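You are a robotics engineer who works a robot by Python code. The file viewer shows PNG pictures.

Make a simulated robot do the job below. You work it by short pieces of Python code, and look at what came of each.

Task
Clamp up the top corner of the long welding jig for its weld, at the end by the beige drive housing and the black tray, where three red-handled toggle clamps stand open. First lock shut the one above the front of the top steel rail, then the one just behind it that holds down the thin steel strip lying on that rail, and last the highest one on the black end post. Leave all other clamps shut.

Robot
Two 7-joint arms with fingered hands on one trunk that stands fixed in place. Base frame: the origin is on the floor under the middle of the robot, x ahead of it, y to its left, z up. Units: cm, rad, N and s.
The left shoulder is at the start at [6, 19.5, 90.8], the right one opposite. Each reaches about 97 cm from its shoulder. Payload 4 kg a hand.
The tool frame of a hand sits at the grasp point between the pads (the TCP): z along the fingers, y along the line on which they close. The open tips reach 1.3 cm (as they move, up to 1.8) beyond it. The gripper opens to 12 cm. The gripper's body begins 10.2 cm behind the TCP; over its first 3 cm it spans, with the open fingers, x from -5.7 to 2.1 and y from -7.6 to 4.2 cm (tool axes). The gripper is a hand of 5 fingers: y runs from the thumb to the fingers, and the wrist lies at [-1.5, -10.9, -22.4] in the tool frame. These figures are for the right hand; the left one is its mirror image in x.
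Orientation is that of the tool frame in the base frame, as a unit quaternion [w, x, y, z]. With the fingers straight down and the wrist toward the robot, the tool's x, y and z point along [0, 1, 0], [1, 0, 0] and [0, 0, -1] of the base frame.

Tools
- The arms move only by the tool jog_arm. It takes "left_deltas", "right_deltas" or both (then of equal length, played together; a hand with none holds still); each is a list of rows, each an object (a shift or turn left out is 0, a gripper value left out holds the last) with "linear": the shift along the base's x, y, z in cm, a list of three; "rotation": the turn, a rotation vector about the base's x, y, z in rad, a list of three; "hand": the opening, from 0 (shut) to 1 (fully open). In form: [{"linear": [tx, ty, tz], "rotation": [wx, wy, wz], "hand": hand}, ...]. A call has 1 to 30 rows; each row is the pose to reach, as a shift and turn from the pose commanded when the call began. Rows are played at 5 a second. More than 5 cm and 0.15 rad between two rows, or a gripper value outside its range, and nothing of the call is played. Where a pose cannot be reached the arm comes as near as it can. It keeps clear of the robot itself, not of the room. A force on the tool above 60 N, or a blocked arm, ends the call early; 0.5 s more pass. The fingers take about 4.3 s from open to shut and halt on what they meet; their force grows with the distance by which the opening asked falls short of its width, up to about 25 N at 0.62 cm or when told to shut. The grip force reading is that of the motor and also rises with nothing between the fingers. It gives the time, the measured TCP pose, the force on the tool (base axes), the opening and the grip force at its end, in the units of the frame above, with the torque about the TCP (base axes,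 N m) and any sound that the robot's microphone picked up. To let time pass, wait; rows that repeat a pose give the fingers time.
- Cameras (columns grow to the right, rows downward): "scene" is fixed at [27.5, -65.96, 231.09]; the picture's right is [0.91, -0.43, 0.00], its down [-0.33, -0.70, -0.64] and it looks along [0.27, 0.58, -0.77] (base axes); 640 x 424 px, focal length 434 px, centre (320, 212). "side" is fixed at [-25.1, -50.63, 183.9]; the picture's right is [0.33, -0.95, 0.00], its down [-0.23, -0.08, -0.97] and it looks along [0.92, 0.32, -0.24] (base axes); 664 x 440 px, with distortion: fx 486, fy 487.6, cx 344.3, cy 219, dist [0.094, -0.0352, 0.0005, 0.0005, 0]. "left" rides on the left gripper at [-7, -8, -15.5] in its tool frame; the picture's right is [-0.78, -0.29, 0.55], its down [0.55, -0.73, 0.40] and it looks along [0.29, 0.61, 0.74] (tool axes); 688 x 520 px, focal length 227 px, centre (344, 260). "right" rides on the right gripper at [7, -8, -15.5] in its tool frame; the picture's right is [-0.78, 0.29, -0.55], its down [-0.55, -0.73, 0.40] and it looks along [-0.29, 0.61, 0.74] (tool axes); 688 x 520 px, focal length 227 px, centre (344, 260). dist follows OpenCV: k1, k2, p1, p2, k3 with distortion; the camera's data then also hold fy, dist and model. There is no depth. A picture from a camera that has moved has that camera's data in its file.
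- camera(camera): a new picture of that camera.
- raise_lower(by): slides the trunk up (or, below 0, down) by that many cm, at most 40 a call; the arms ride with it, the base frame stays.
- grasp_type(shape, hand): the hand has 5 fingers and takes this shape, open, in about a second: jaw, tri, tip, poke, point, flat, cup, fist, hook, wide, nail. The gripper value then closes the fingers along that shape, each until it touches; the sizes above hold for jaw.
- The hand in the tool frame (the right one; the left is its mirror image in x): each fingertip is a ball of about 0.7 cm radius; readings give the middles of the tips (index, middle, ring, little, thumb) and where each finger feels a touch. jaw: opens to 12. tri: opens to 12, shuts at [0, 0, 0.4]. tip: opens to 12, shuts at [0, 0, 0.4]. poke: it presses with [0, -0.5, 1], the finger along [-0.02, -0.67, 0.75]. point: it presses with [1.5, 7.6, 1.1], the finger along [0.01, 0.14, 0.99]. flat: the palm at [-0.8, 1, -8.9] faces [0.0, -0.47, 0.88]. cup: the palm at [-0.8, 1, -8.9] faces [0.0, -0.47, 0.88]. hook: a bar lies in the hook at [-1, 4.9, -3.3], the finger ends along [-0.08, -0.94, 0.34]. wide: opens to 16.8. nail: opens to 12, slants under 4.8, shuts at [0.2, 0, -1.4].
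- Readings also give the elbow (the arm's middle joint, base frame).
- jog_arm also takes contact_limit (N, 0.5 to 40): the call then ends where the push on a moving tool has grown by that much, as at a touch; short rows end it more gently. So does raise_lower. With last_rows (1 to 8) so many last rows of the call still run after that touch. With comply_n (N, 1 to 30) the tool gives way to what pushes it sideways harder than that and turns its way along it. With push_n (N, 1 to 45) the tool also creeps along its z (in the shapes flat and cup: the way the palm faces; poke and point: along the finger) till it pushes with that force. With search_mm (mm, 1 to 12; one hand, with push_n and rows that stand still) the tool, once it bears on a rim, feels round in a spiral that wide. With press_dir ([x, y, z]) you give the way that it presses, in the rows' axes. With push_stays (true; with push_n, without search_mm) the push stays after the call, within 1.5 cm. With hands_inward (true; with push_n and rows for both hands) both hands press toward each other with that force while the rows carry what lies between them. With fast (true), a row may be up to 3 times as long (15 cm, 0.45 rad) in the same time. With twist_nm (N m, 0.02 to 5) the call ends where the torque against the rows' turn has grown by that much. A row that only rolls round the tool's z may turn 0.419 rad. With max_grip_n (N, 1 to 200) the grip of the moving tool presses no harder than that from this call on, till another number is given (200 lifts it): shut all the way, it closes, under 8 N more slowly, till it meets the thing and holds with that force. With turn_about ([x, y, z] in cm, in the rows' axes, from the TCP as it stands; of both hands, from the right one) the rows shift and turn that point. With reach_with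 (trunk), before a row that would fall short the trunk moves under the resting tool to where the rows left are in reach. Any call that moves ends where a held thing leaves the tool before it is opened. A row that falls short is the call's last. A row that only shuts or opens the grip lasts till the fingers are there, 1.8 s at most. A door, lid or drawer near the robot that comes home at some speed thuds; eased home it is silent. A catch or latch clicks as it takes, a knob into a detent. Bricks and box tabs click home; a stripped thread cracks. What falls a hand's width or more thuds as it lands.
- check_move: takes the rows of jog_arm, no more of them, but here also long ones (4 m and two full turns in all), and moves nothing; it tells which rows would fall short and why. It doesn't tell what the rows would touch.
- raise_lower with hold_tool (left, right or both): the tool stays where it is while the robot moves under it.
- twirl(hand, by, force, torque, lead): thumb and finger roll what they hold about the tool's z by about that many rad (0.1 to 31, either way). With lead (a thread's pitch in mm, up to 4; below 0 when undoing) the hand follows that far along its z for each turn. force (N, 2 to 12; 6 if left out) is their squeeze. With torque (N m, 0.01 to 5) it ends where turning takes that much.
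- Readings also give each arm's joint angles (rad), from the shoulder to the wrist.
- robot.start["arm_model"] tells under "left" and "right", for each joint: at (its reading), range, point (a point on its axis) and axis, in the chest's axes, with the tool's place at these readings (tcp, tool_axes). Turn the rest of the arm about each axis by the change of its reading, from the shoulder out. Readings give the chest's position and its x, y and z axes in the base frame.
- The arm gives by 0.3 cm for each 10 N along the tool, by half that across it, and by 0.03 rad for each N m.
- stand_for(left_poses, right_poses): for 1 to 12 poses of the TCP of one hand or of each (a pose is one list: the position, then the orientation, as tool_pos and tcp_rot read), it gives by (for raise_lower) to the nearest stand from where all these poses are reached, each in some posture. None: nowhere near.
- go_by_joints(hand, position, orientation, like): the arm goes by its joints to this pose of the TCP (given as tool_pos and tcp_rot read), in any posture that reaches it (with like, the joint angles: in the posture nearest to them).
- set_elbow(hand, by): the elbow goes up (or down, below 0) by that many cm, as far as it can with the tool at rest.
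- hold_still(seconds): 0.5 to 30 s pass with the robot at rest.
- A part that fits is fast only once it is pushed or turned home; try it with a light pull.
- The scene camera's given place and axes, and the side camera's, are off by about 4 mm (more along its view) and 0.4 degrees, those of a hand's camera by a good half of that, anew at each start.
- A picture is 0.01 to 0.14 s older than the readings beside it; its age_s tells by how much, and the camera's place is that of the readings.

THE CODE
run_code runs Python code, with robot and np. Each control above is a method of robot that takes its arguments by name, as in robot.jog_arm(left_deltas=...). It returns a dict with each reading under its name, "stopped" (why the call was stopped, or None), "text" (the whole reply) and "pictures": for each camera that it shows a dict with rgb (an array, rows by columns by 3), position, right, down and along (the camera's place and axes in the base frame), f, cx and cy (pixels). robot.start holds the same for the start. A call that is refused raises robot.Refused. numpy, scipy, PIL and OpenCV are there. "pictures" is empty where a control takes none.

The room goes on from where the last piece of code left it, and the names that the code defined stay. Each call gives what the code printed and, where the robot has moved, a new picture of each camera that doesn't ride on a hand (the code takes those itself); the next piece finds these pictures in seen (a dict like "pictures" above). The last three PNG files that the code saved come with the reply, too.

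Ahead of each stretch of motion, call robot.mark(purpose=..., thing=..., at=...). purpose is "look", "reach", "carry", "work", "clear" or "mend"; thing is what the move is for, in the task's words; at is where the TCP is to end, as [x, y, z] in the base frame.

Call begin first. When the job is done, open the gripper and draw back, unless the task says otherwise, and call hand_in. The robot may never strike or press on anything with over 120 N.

Request:
begin()

```text
The code runs in /workdir/runs/start0.
clock: 0.0
left_tool_pos: [57.87, 19.49, 126.42]
left_tcp_rot: [-0.001, 0.707, 0.707, -0.001]
left_ft_force: [-1.1, 0.0, -0.5]
left_torque: [0.01, 0.02, 0.02]
left_opening: 11.97
left_finger_force: 0.0
left_shape: jaw
left_fingertips: [[-0.62, 6.71, 0.53], [1.09, 6.74, 0.48], [2.76, 6.8, -0.02], [4.21, 6.9, -1.8], [0.06, -6.69, 0.33]]
left_joint angles: [-0.41, 0.401, 0.288, 0.658, -0.737, 1.653, 0.302]
left_elbow: [21.46, 22.55, 122.54]
right_tool_pos: [57.75, -19.52, 123.47]
right_tcp_rot: [-0.001, 0.708, 0.706, -0.001]
right_ft_force: [-0.3, 0.1, -0.7]
right_torque: [-0.01, -0.02, -0.03]
right_opening: 11.98
right_finger_force: 0.0
right_shape: jaw
right_fingertips: [[0.53, 6.79, 0.53], [-1.06, 6.65, 0.53], [-2.76, 6.73, -0.03], [-4.29, 6.9, -1.78], [0.09, -6.67, 0.25]]
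right_joint angles: [-0.424, 0.286, 0.162, 0.916, -0.635, 1.504, 0.351]
right_elbow: [18.17, -24.93, 123.7]
trunk travel left (down, up): [-33.0, 26.0]
chest position: [0.16, 0.07, 90.78]
chest axes: [[1.0, 0.0, -0.0017], [0.0, 1.0, 0.0], [0.0017, 0.0, 1.0]]
at 0 s; pictures: scene, side
```

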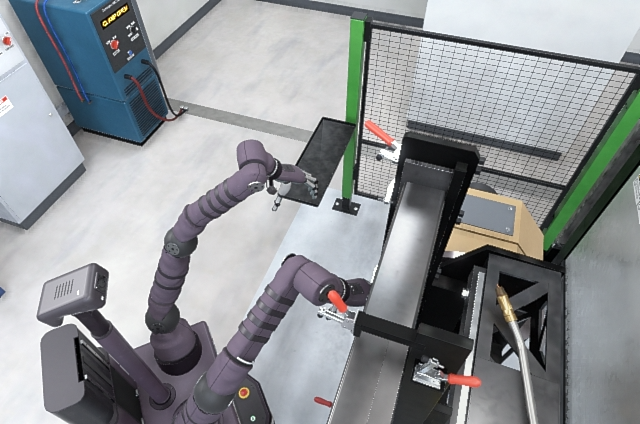

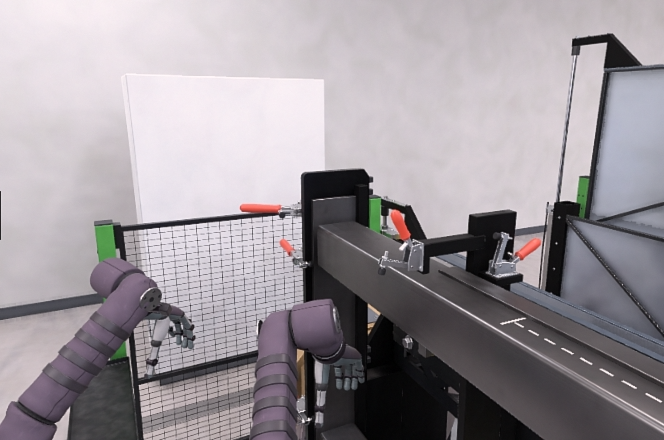

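```python
from PIL import Image
import cv2
print(robot.start.keys())
print(robot.start['arm_model'])
P={}
for c in ['scene','side','left','right']:
    r=robot.camera(camera=c)
    P[c]=r['pictures'][c]
    print(c,{k:v for k,v in P[c].items() if k!='rgb'})
def crop(p,box,s,name):
    im=Image.fromarray(p['rgb']).crop(box)
    im=im.resize((int(im.width*s),int(im.height*s)),Image.LANCZOS); im.save(name)
crop(P['side'],(220,150,560,350),4,'a.png')
crop(P['scene'],(290,100,510,424),4,'b.png')
Image.fromarray(np.hstack([P['left']['rgb'],P['right']['rgb']])).save('c.png')
```

```text
dict_keys(['stopped', 'text', 'clock', 'left_tool_pos', 'left_tcp_rot', 'left_ft_force', 'left_torque', 'left_opening', 'left_finger_force', 'left_shape', 'left_fingertips', 'left_joint angles', 'left_elbow', 'right_tool_pos', 'right_tcp_rot', 'right_ft_force', 'right_torque', 'right_opening', 'right_finger_force', 'right_shape', 'right_fingertips', 'right_joint angles', 'right_elbow', 'trunk travel left (down, up)', 'chest position', 'chest axes', 'pictures', 'arm_model'])
{'left': {'at': [-0.40963, 0.40212, 0.28763, 0.65851, -0.73705, 1.653, 0.30212], 'range': [[-2.25147, 2.25147], [-1.46608, 2.05949], [-2.56563, 2.56563], [0.03491, 2.56563], [-2.86234, 2.86234], [-2.00713, 2.00713], [-3.00197, 3.00197]], 'point': [[5.87, 13.77, -15.57], [5.84, 19.47, 0.04], [9.62, 21.26, 9.75], [21.06, 22.78, 31.87], [27.83, 21.91, 41.65], [46.42, 20.97, 58.2], [50.65, 20.97, 52.62]], 'axis': [[-0.0016, 0.3429, 0.9394], [0.3989, 0.8616, -0.3139], [-0.3573, -0.1692, -0.9185], [0.622, 0.6905, -0.3692], [-0.709, 0.2966, -0.6399], [0.2373, 0.9547, 0.1796], [-0.6037, 0.0, 0.7972]], 'slides': [False, False, False, False, False, False, False], 'tcp': [57.34, 19.47, 35.86], 'tool_axes': [[0.0, 1.0, 0.0], [1.0, 0.0,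 0.0024], [0.0024, 0.0, -1.0]]}, 'right': {'at': [-0.42412, 0.28623, 0.16266, 0.91647, -0.636, 1.50378, 0.35029], 'range': [[-2.25147, 2.25147], [-1.46608, 2.05949], [-2.56563, 2.56563], [0.03491, 2.56563], [-2.86234, 2.86234], [-2.00713, 2.00713], [-3.00197, 3.00197]], 'point': [[5.87, -13.76, -15.57], [5.84, -19.46, 0.04], [8.54, -21.78, 9.99], [17.85, -24.94, 32.92], [25.7, -23.1, 41.71], [46.42, -20.96, 55.38], [50.65, -20.96, 49.8]], 'axis': [[0.0016, 0.3429, -0.9394], [-0.412, 0.8562, 0.3118], [0.2557, -0.2198, 0.9415], [-0.5482, 0.7692, 0.3285], [0.7875, 0.3423, 0.5125], [-0.2736, 0.9393, -0.207], [0.6038, 0.0002, -0.7972]], 'slides': [False, False, False, False, False, False, False], 'tcp': [57.34, -19.46, 33.04], 'tool_axes': [[-0.0001, 1.0, 0.0001], [1.0, 0.0001, 0.0025], [0.0025, 0.0001, -1.0]]}}
scene {'position': array([ 27.5 , -65.96, 231.09]), 'right': array([ 0.9051, -0.4251,  0.    ]), 'down': array([-0.3271, -0.6964, -0.6388]), 'along': array([ 0.2716,  0.5782, -0.7694]), 'f': 434.5, 'cx': 320.0, 'cy': 212.0, 'age_s': 0.106}
side {'position': array([-25.1 , -50.63, 183.9 ]), 'right': array([ 0.3256, -0.9455,  0.    ]), 'down': array([-0.2274, -0.0783, -0.9707]), 'along': array([ 0.9178,  0.316 , -0.2405]), 'f': 486.0, 'cx': 344.3, 'cy': 219.0, 'fy': 487.6, 'dist': array([ 0.094 , -0.0352,  0.0005,  0.0005,  0.    ]), 'model': 'radial', 'age_s': 0.123}
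left {'position': array([ 49.79,  12.46, 141.86]), 'right': array([-0.2945, -0.7836, -0.547 ]), 'down': array([-0.7346,  0.5518, -0.3949]), 'along': array([ 0.6113,  0.2854, -0.7381]), 'f': 226.6, 'cx': 344.0, 'cy': 260.0, 'age_s': 0.115}
right {'position': array([ 49.81, -12.44, 139.14]), 'right': array([ 0.2913, -0.7837,  0.5485]), 'down': array([-0.7354, -0.5502, -0.3956]), 'along': array([ 0.6118, -0.2881, -0.7367]), 'f': 226.6, 'cx': 344.0, 'cy': 260.0, 'age_s': 0.097}
at 0 s; pictures: a.png, b.png, c.png
```

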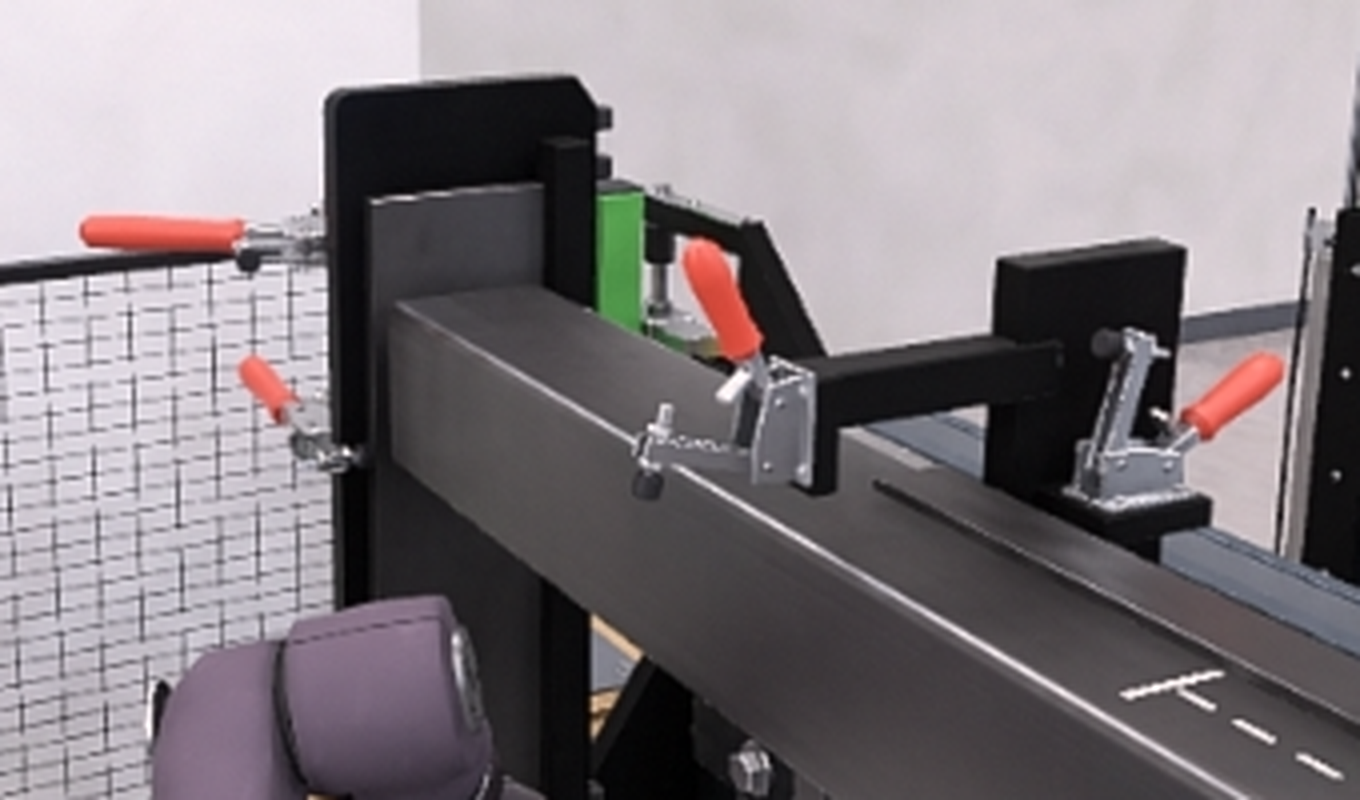

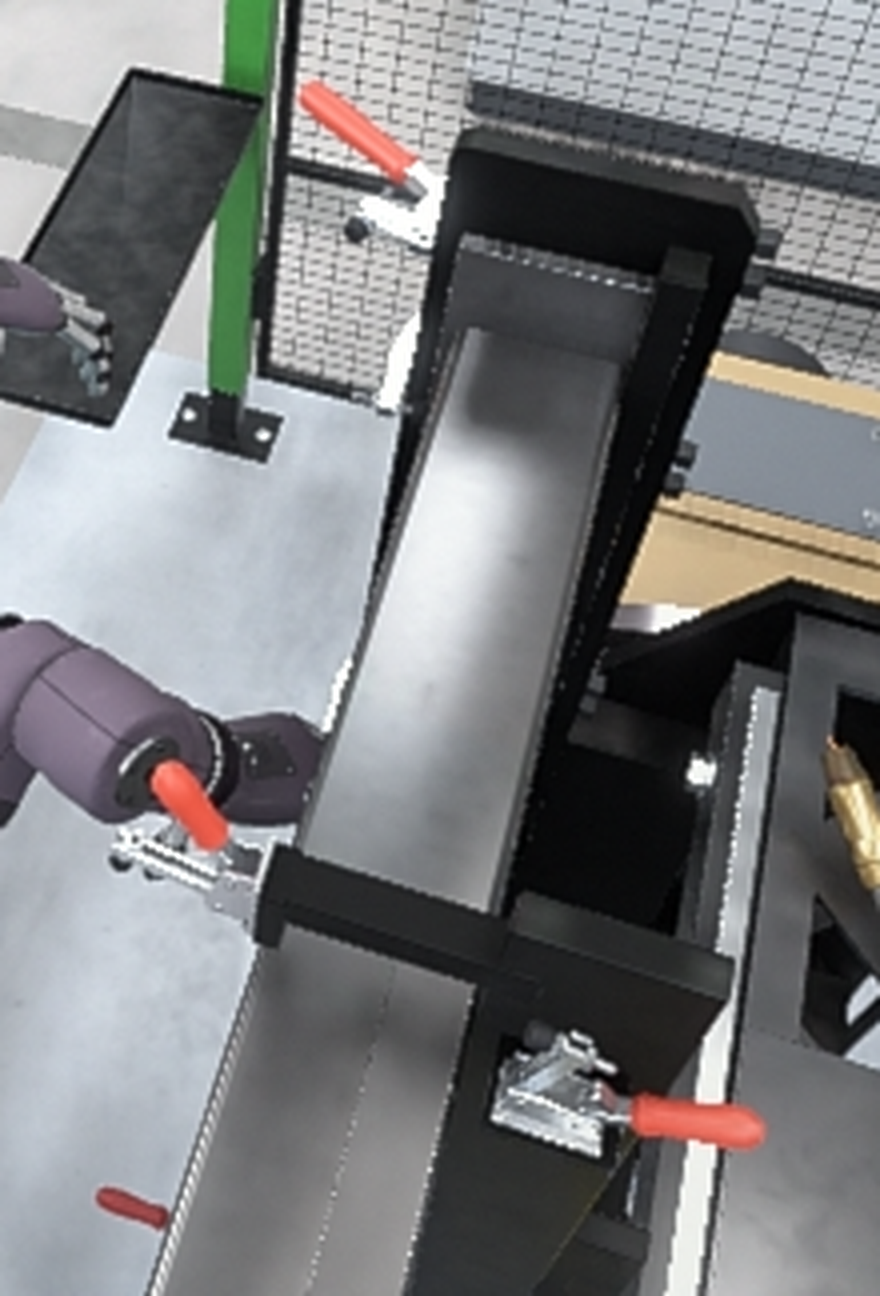

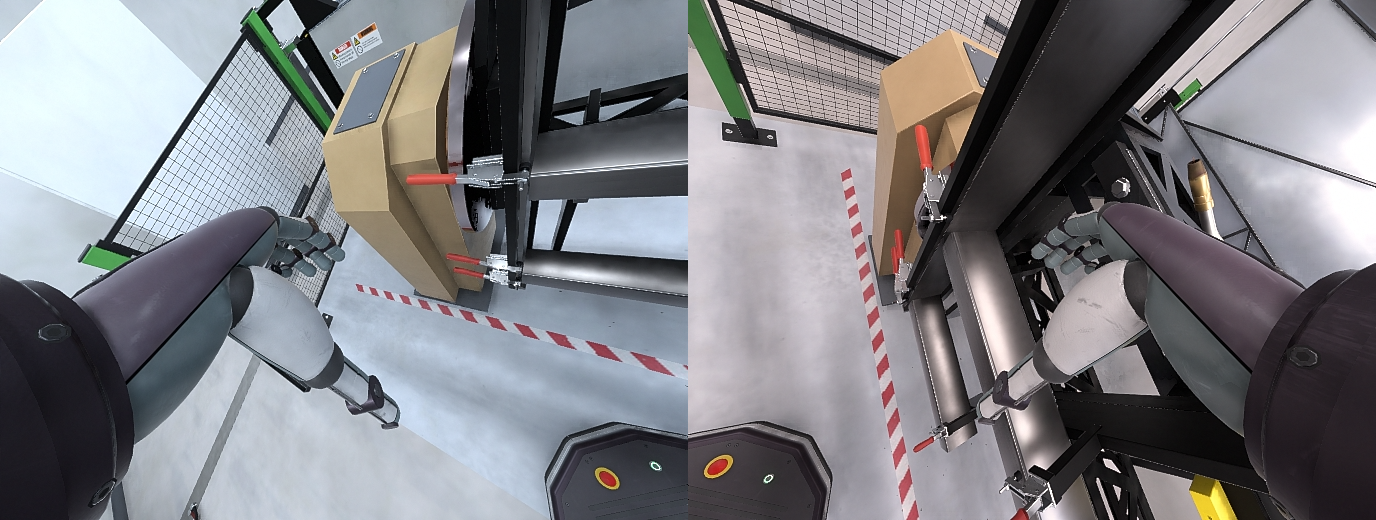

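```python
def avg(c,n=6):
    ims=[]
    for i in range(n):
        p=robot.camera(camera=c)['pictures'][c]; ims.append(p['rgb'].astype(float))
    p=dict(p); p['rgb']=np.clip(np.mean(ims,0),0,255).astype(np.uint8); return p
S0=avg('scene'); D0=avg('side')
from PIL import ImageDraw
def zoom(p,box,s,gamma=1.0,step=10,pts=None):
    a=(255*(p['rgb']/255.)**gamma).astype(np.uint8)
    im=Image.fromarray(a).crop(box)
    im=im.resize((int(im.width*s),int(im.height*s)),Image.BICUBIC)
    d=ImageDraw.Draw(im)
    for x in range((box[0]//step+1)*step,box[2],step):
        d.line([((x-box[0])*s,0),((x-box[0])*s,8)],fill='yellow'); d.text(((x-box[0])*s+2,8),str(x),fill='yellow')
    for y in range((box[1]//step+1)*step,box[3],step):
        d.line([(0,(y-box[1])*s),(8,(y-box[1])*s)],fill='yellow'); d.text((10,(y-box[1])*s-4),str(y),fill='yellow')
    if pts is not None:
        for q in pts:
            x,y=(q[0]-box[0])*s,(q[1]-box[1])*s
            d.ellipse([x-3,y-3,x+3,y+3],outline='lime')
    return im
def side_by(ims,name):
    W=sum(i.width for i in ims);H=max(i.height for i in ims)
    o=Image.new('RGB',(W,H));x=0
    for i in ims:o.paste(i,(x,0));x+=i.width
    o.save(name)
side_by([zoom(D0,(370,200,440,285),10),zoom(S0,(308,275,378,350),10)],'a.png')
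side_by([zoom(D0,(475,220,550,295),10),zoom(S0,(405,340,485,405),10)],'b.png')
side_by([zoom(D0,(235,190,320,280),9),zoom(S0,(355,110,425,210),9)],'c.png')
```

```text
at 0 s; pictures: a.png, b.png, c.png
```

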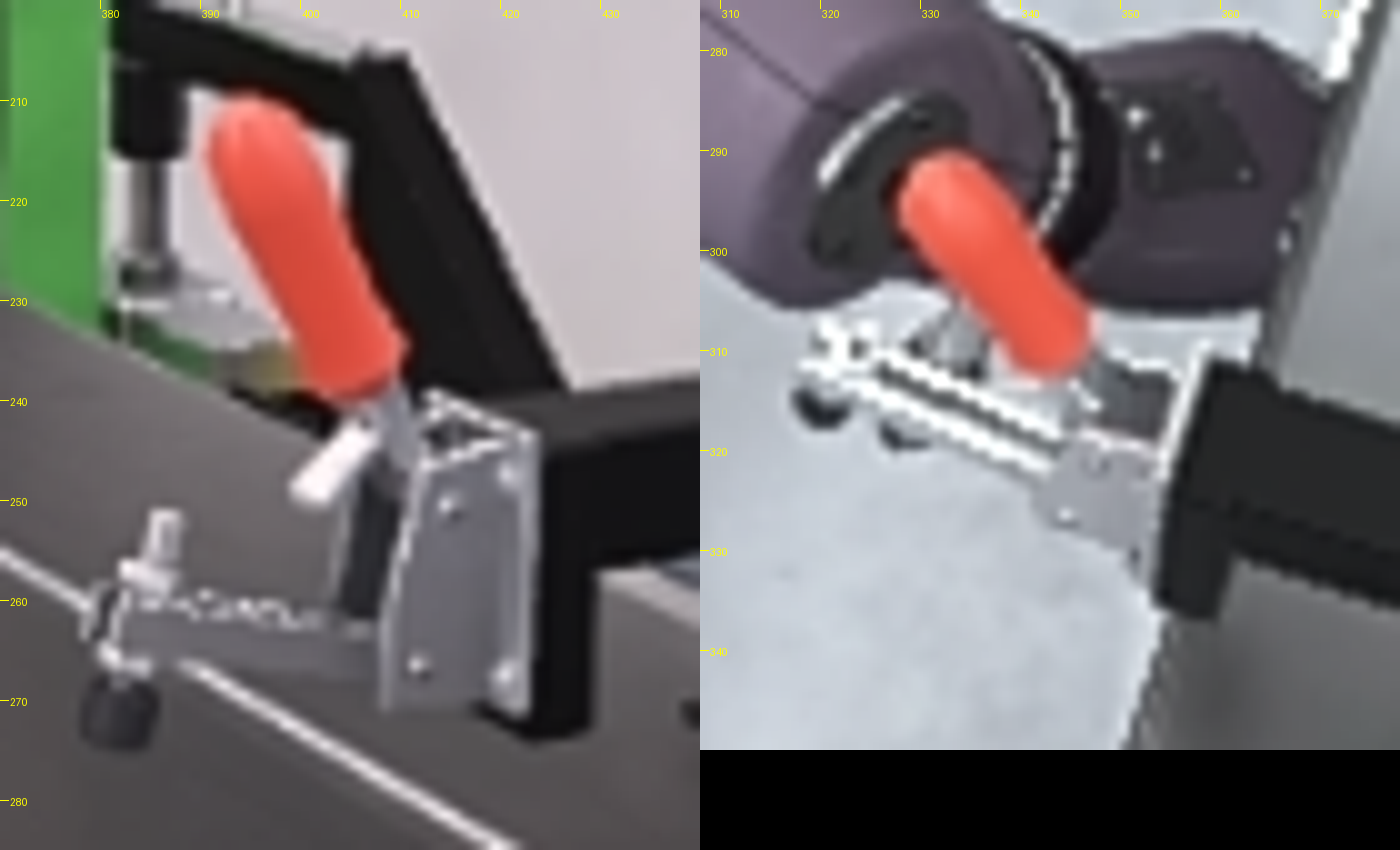

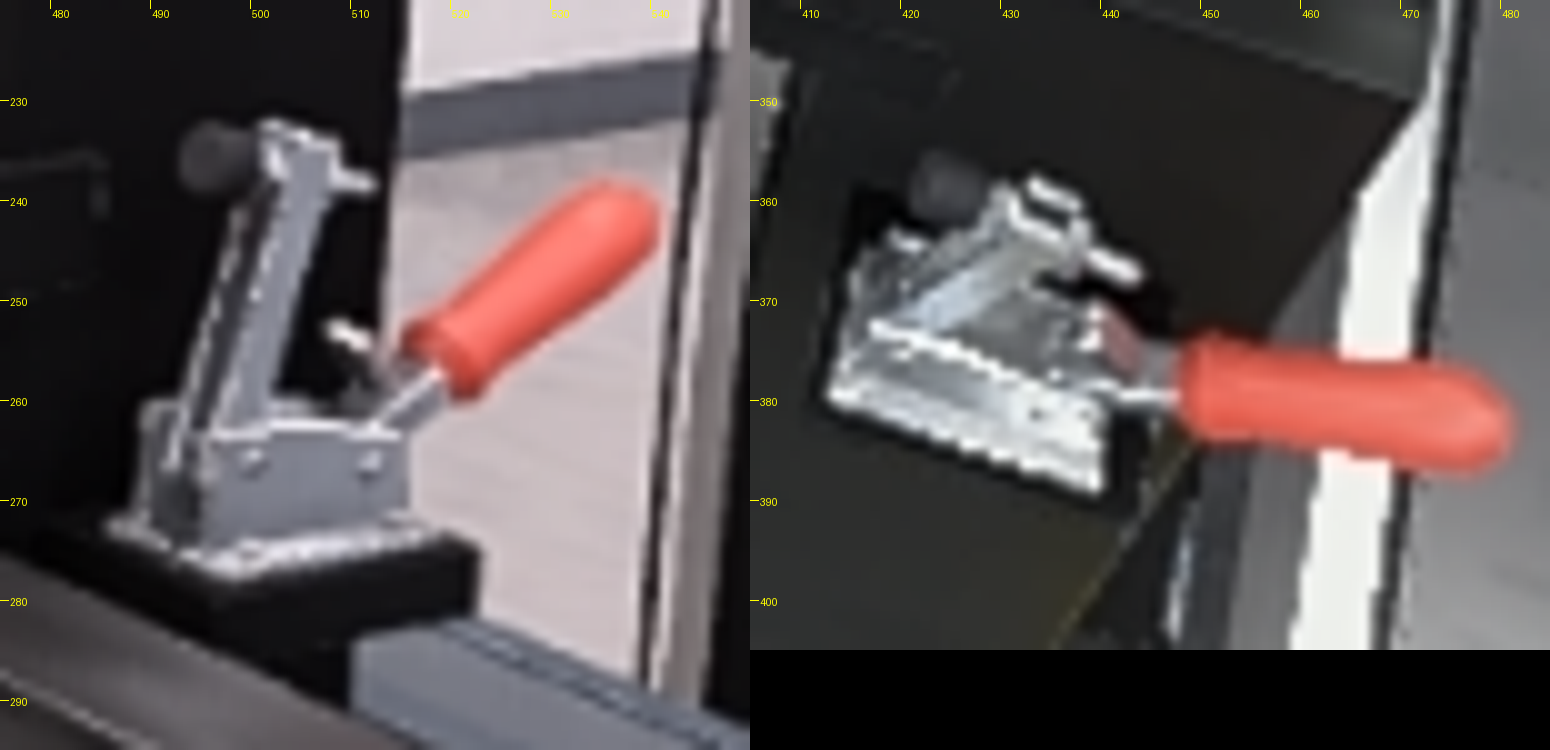

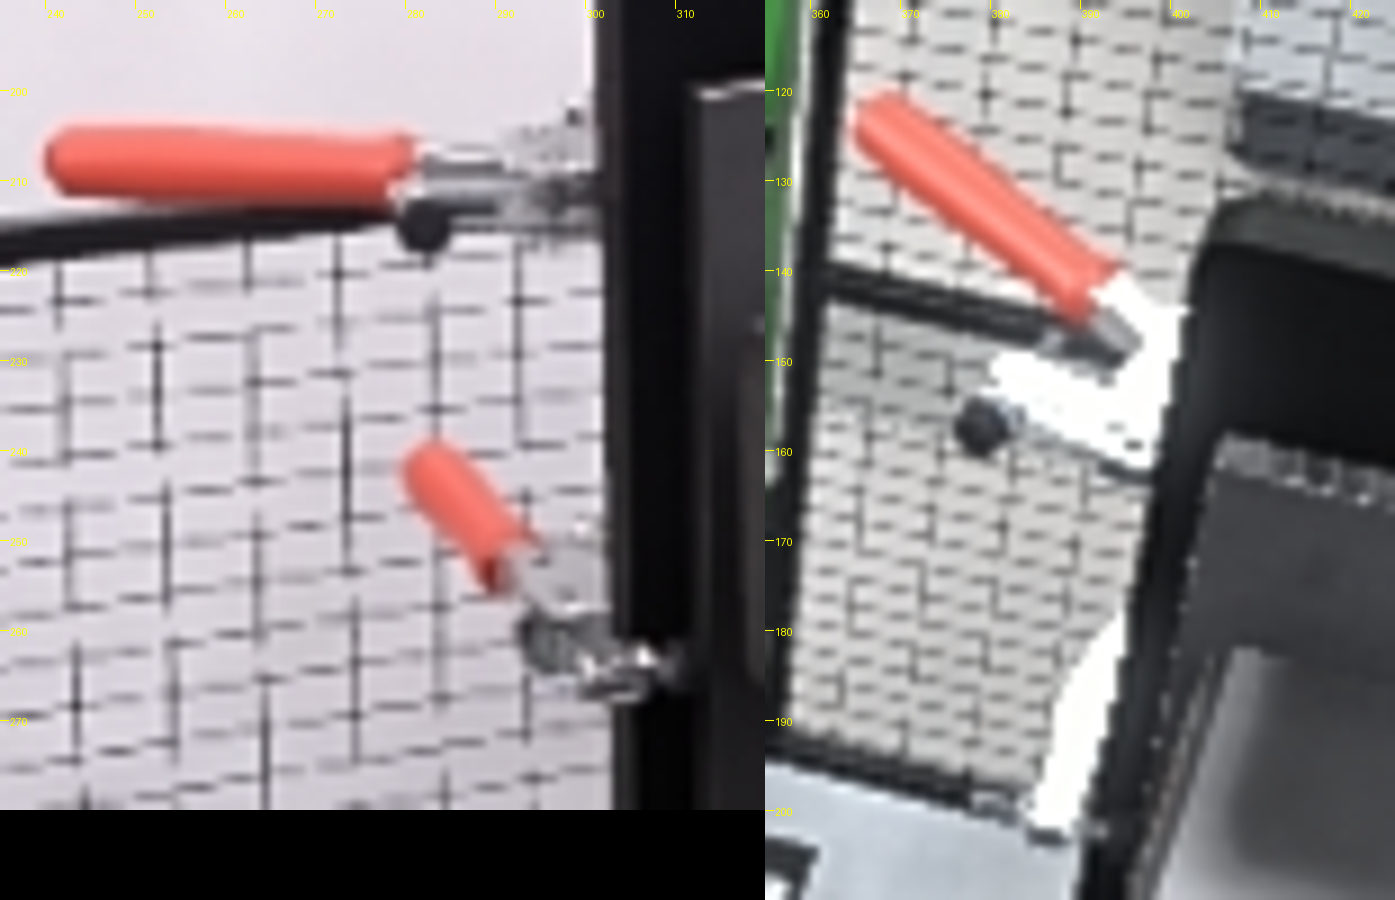

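```python
np.set_printoptions(precision=2,suppress=True,linewidth=160)
def ray(p,u,v):
    fx=p['f'];fy=p.get('fy',fx)
    x=(u-p['cx'])/fx;y=(v-p['cy'])/fy
    if 'dist' in p:
        K=np.array([[fx,0,p['cx']],[0,fy,p['cy']],[0,0,1.]])
        x,y=cv2.undistortPoints(np.array([[[u,v]]],float),K,np.array(p['dist'])).ravel()
    d=p['along']+x*p['right']+y*p['down']
    return np.array(p['position']),d/np.linalg.norm(d)
def proj(p,X):
    X=np.atleast_2d(X)-p['position']
    c=np.stack([X@p['right'],X@p['down'],X@p['along']],1)
    fx=p['f'];fy=p.get('fy',fx)
    K=np.array([[fx,0,p['cx']],[0,fy,p['cy']],[0,0,1.]])
    return cv2.projectPoints(c,np.zeros(3),np.zeros(3),K,np.array(p.get('dist',np.zeros(5))))[0].reshape(-1,2)
def tri(*obs):
    A=np.zeros((3,3));b=np.zeros(3);R=[]
    for p,uv in obs:
        o,d=ray(p,*uv);M=np.eye(3)-np.outer(d,d);A+=M;b+=M@o;R.append((o,M))
    X=np.linalg.solve(A,b)
    return X,np.array([np.linalg.norm(M@(X-o)) for o,M in R])
def onplane(p,uv,p0,n):
    o,d=ray(p,*uv);n=np.array(n,float);return o+d*((np.array(p0)-o)@n)/(d@n)
pts={
'1tip':((395.5,214.5),(332.7,294.7)),
'1base':((404.8,236),(343,308.5)),
'1pad':((382,271),(320.2,315)),
'1spindle':((386.7,251.5),(322,307.5)),
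'1armpiv':((411.8,266.5),(344.5,326.5)),
'1hpiv':((414.8,250.5),(348,321)),
'2tip':((536.3,242.5),(476,382)),
'2base':((519,256),(449.5,378.5)),
'2pad':((496.5,235.5),(424.5,358.5)),
'2spindle':((512.3,238.5),(444,367.5)),
'2hpiv':((512.3,266.3),(434,381.5)),
'2basecorner':((497.5,277.5),(412.7,379.7)),
'2basecorner2':((520.5,273.7),(440,389)),
'3tip':((242.5,207.8),(367.8,124)),
'3base':((279,208.8),(391,142)),
'3pad':((281,215),(379,157.3)),
'plateTL':((312,200.3),(405.5,159)),
'plateTR':((355.5,196.3),(453,170.5)),
'railTL':((319,225.8),(407,182)),
'railTR':((355.5,221.7),(445,190.5)),
'blkTL':((469.3,215),(416.5,333.5)),
'blkTR':((516.5,211.5),(471.5,350)),
'barfrontTop':((424,244.5),(354.5,323.5)),
}
T={}
for k,(a,b) in pts.items():
    X,e=tri((D0,a),(S0,b));T[k]=X;print(k,X,e)
```

```text
1tip [ 44.46 -34.8  167.02] [0.01 0.01]
1base [ 45.84 -36.09 163.4 ] [0.08 0.08]
1pad [ 42.84 -33.34 158.46] [0.05 0.05]
1spindle [ 43.07 -33.78 161.61] [0.13 0.13]
1armpiv [ 45.76 -37.3  158.67] [0.03 0.03]
1hpiv [ 46.15 -37.62 161.16] [0.05 0.05]
2tip [ 60.06 -55.28 160.29] [0.04 0.04]
2base [ 57.28 -52.72 158.51] [0.02 0.02]
2pad [ 53.88 -49.12 162.56] [0.06 0.06]
2spindle [ 56.22 -51.48 161.66] [0.03 0.03]
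2hpiv [ 55.13 -51.81 157.33] [0.03 0.03]
2basecorner [ 52.5  -49.76 156.07] [0.05 0.05]
2basecorner2 [ 55.81 -53.08 156.01] [0.04 0.04]
3tip [ 77.7   11.27 157.64] [0.04 0.04]
3base [ 79.47   2.31 157.73] [0.06 0.06]
3pad [ 73.97  -1.04 157.62] [0.05 0.05]
plateTL [ 77.11  -7.38 161.  ] [0.13 0.13]
plateTR [ 84.74 -15.43 161.09] [0.26 0.26]
railTL [ 77.47  -9.05 154.86] [0.03 0.03]
railTR [ 83.99 -15.7  154.99] [0.27 0.27]
blkTL [ 53.98 -45.29 165.39] [0.6 0.6]
blkTR [ 60.21 -51.81 165.3 ] [0.02 0.02]
barfrontTop [ 46.69 -38.89 162.1 ] [0.04 0.04]
at 0 s; pictures: none, as the robot has not moved
```

```python
L0=avg('left');R0=avg('right')
side_by([zoom(L0,(400,140,550,300),6,step=20)],'a.png')
side_by([zoom(R0,(190,115,290,315),5,step=20),zoom(R0,(210,400,400,520),5,step=20)],'b.png')
side_by([zoom(D0,(280,160,664,440),4,gamma=.6,step=20)],'c.png')
```

```text
at 0 s; pictures: a.png, b.png, c.png
```

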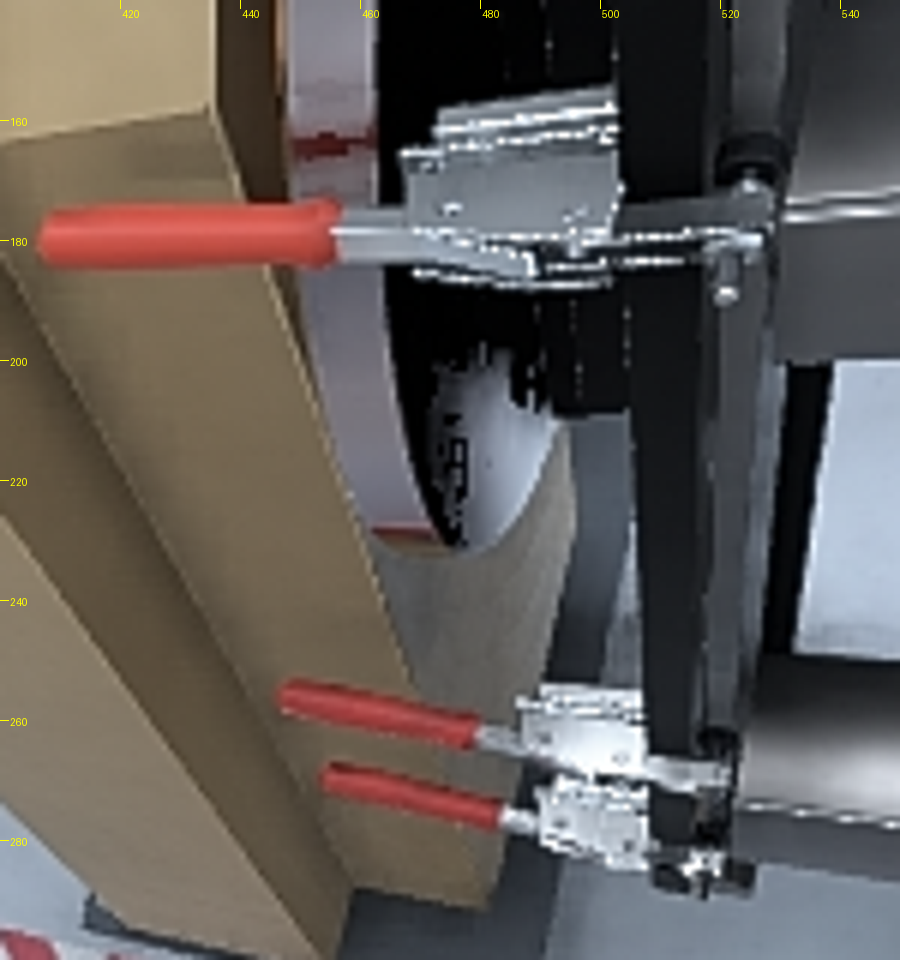

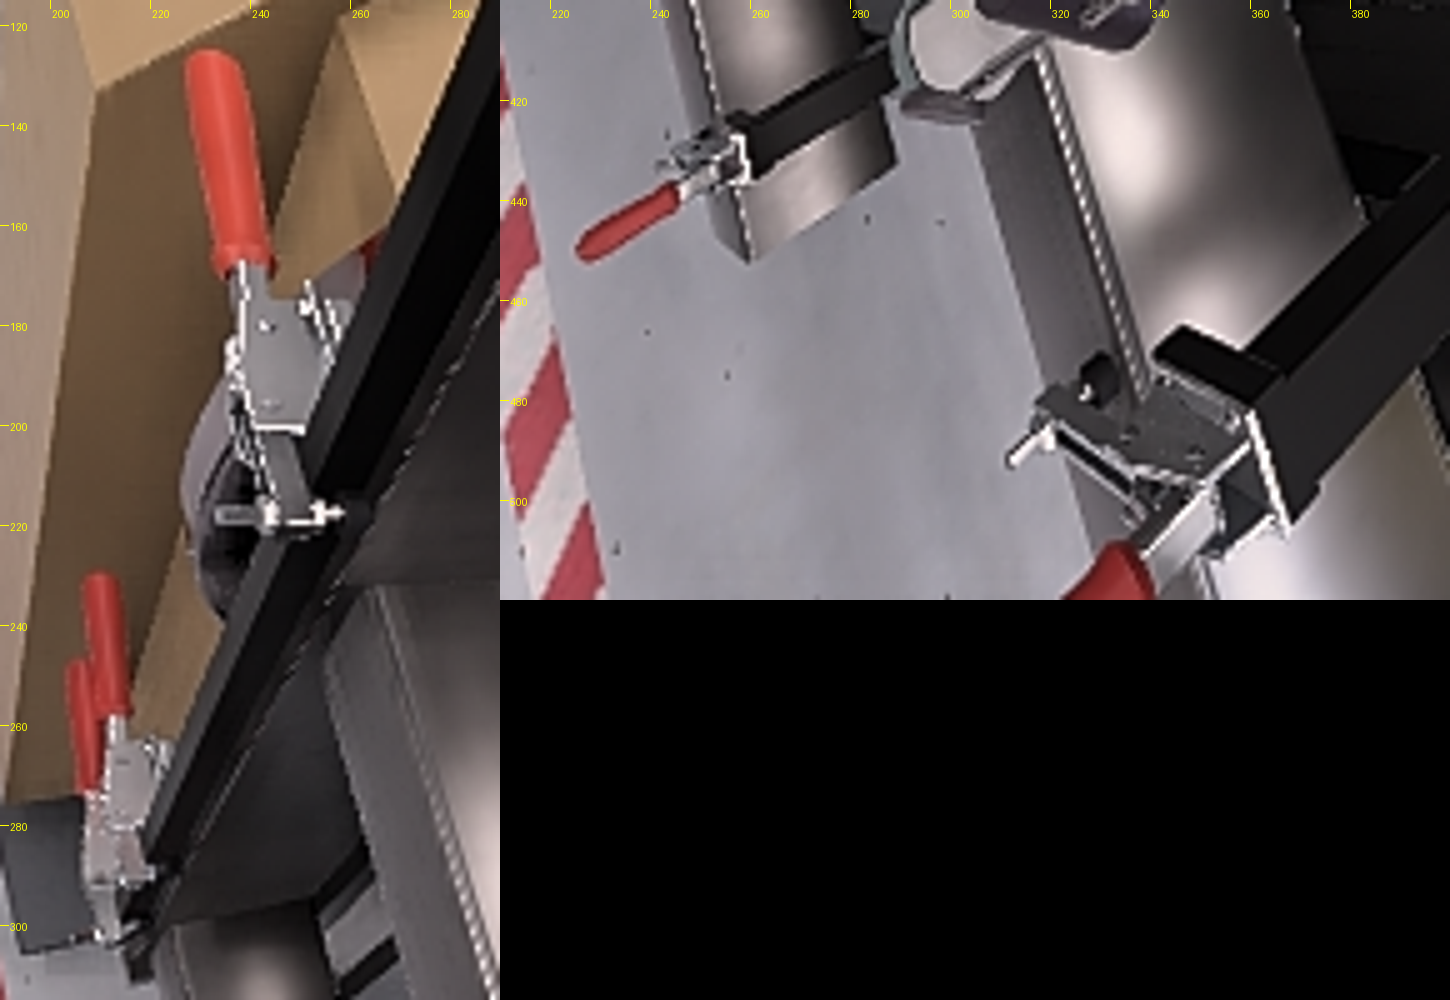

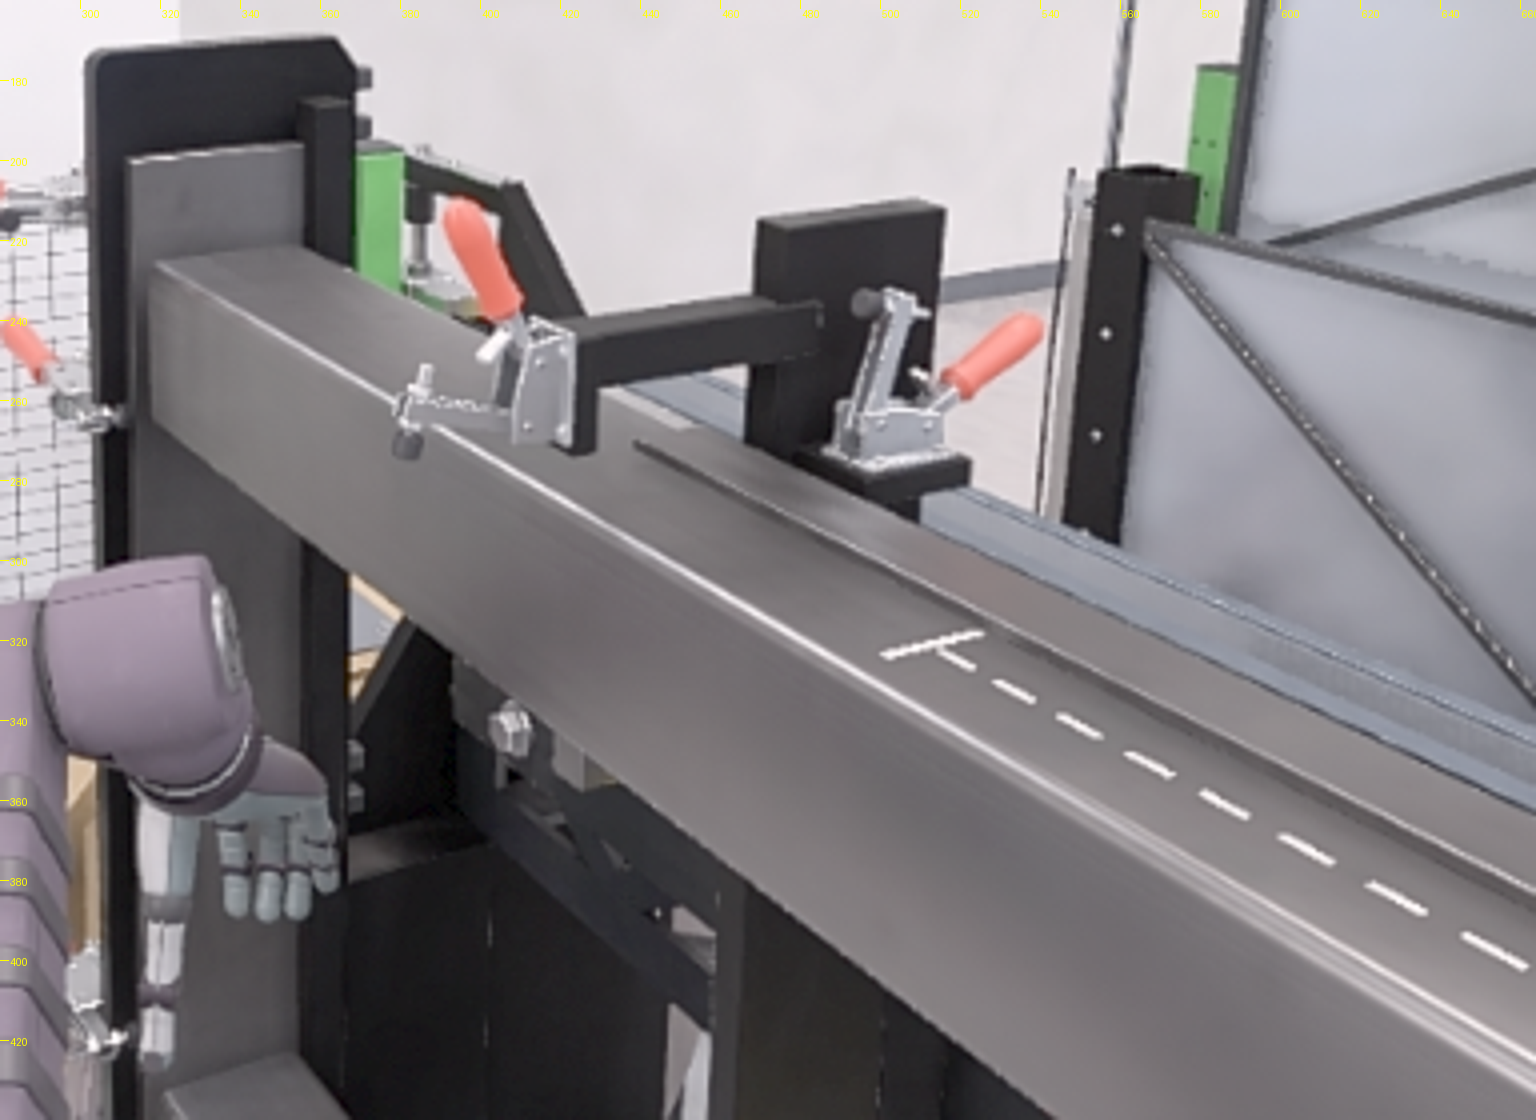

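```python
e=[onplane(D0,uv,[0,0,154.8],[0,0,1]) for uv in [(319,225.8),(280+400/4,160+405/4),(280+880/4,160+690/4),(280+1500/4,160+1040/4)]]
print(np.array(e)); d=e[0]-e[2];print(np.degrees(np.arctan2(d[1],d[0])));d=e[0]-e[3];print(np.degrees(np.arctan2(d[1],d[0])))
e=[onplane(S0,uv,[0,0,154.8],[0,0,1]) for uv in [(407,182),(290+300/4,100+845/4),(290+155/4,100+1290/4)]]
print(np.array(e)); d=e[0]-e[2];print(np.degrees(np.arctan2(d[1],d[0])))
a=np.radians(45)
U=np.array([np.cos(a),np.sin(a),0]);W=np.array([np.sin(a),-np.cos(a),0]);Z=np.array([0,0,1.])
J=np.stack([W,U,Z],1) # jig->base
def j(X):return np.array(X)@J
def b(x):return np.array(x)@J.T
for k in T: print(k,j(T[k]))
for k,o in {'tip':((L0,(409,179.5)),(R0,(232.5,128))),'base':((L0,(454,179)),(R0,(238.5,167))),'hp':((L0,(475,174.5)),(R0,(243,180))),'ap':((L0,(496,175.5)),(R0,(244,196))),'sp':((L0,(521,188.5)),(R0,(233.5,218)))}.items():
    X,e=tri(*o);print(k,j(X),e)
```

```text
[[ 77.73  -8.92 154.8 ]
 [ 57.59 -29.12 154.8 ]
 [ 35.74 -50.67 154.8 ]
 [ 22.78 -64.39 154.8 ]]
44.83124109315964
45.268783218382474
[[ 77.51  -9.04 154.8 ]
 [ 51.72 -34.7  154.8 ]
 [ 36.79 -49.54 154.8 ]]
44.845703005887096
1tip [ 56.04   6.83 167.02]
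1base [ 57.93   6.9  163.4 ]
1pad [ 53.87   6.72 158.46]
1spindle [ 54.34   6.57 161.61]
1armpiv [ 58.73   5.99 158.67]
1hpiv [ 59.23   6.03 161.16]
2tip [ 81.56   3.38 160.29]
2base [ 77.78   3.22 158.51]
2pad [ 72.83   3.37 162.56]
2spindle [ 76.16   3.35 161.66]
2hpiv [ 75.62   2.35 157.33]
2basecorner [ 72.31   1.94 156.07]
2basecorner2 [ 77.     1.93 156.01]
3tip [ 46.98  62.91 157.64]
3base [ 54.56  57.83 157.73]
3pad [ 53.04  51.57 157.62]
plateTL [ 59.75  49.3  161.  ]
plateTR [ 70.83  49.01 161.09]
railTL [ 61.18  48.38 154.86]
railTR [ 70.49  48.29 154.99]
blkTL [ 70.2    6.14 165.39]
blkTR [ 79.21   5.94 165.3 ]
barfrontTop [ 60.51   5.51 162.1 ]
tip [ 58.57  66.76 105.12] [0.33 0.33]
base [ 57.54  57.43 105.13] [0.29 0.29]
hp [ 57.23  53.75 106.17] [0.29 0.29]
ap [ 56.68  50.57 106.04] [0.27 0.27]
sp [ 54.43  46.95 105.13] [0.22 0.22]
at 0 s; pictures: none, as the robot has not moved
```

```python
robot.mark(purpose="reach",thing="red handle of the toggle clamp above the front of the top steel rail",at=[float(v) for v in b([55,7,166])])
r=robot.grasp_type(shape='hook',hand='right');print(r['text'])
R1=avg('right',3);D1=avg('side',4);L1=avg('left',2)
side_by([zoom(R1,(250,100,688,460),2,step=20),zoom(D1,(280,290,390,420),6,gamma=.7)],'a.png')
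```

```text
clock: 1.6
left_tool_pos: [57.76, 19.4, 126.45]
left_tcp_rot: [-0.001, 0.707, 0.707, -0.001]
left_ft_force: [0.6, 0.2, 0.2]
left_torque: [0.01, 0.0, 0.0]
left_opening: 11.97
left_finger_force: 0.2
left_shape: jaw
left_fingertips: [[-0.62, 6.71, 0.53], [1.09, 6.74, 0.48], [2.76, 6.8, -0.02], [4.21, 6.9, -1.8], [0.06, -6.69, 0.33]]
left_joint angles: [-0.412, 0.407, 0.288, 0.651, -0.74, 1.656, 0.302]
left_elbow: [21.51, 22.61, 122.42]
right_tool_pos: [57.74, -19.57, 123.49]
right_tcp_rot: [-0.001, 0.708, 0.706, -0.001]
right_ft_force: [-0.1, 0.4, -0.1]
right_torque: [0.03, 0.0, -0.01]
right_opening: 4.01
right_finger_force: 0.0
right_shape: hook
right_fingertips: [[0.72, 3.95, -1.54], [-1.03, 4.5, -0.53], [-2.79, 4.15, -1.25], [-4.63, 2.86, -2.85], [5.61, 6.67, -4.84]]
right_joint angles: [-0.424, 0.288, 0.162, 0.913, -0.635, 1.506, 0.349]
right_elbow: [18.17, -24.93, 123.7]
trunk travel left (down, up): [-33.0, 26.0]
chest position: [0.16, 0.07, 90.78]
chest axes: [[1.0, 0.0, -0.0017], [0.0, 1.0, 0.0], [0.0017, 0.0, 1.0]]
at 2 s; pictures: scene, side, a.png
```

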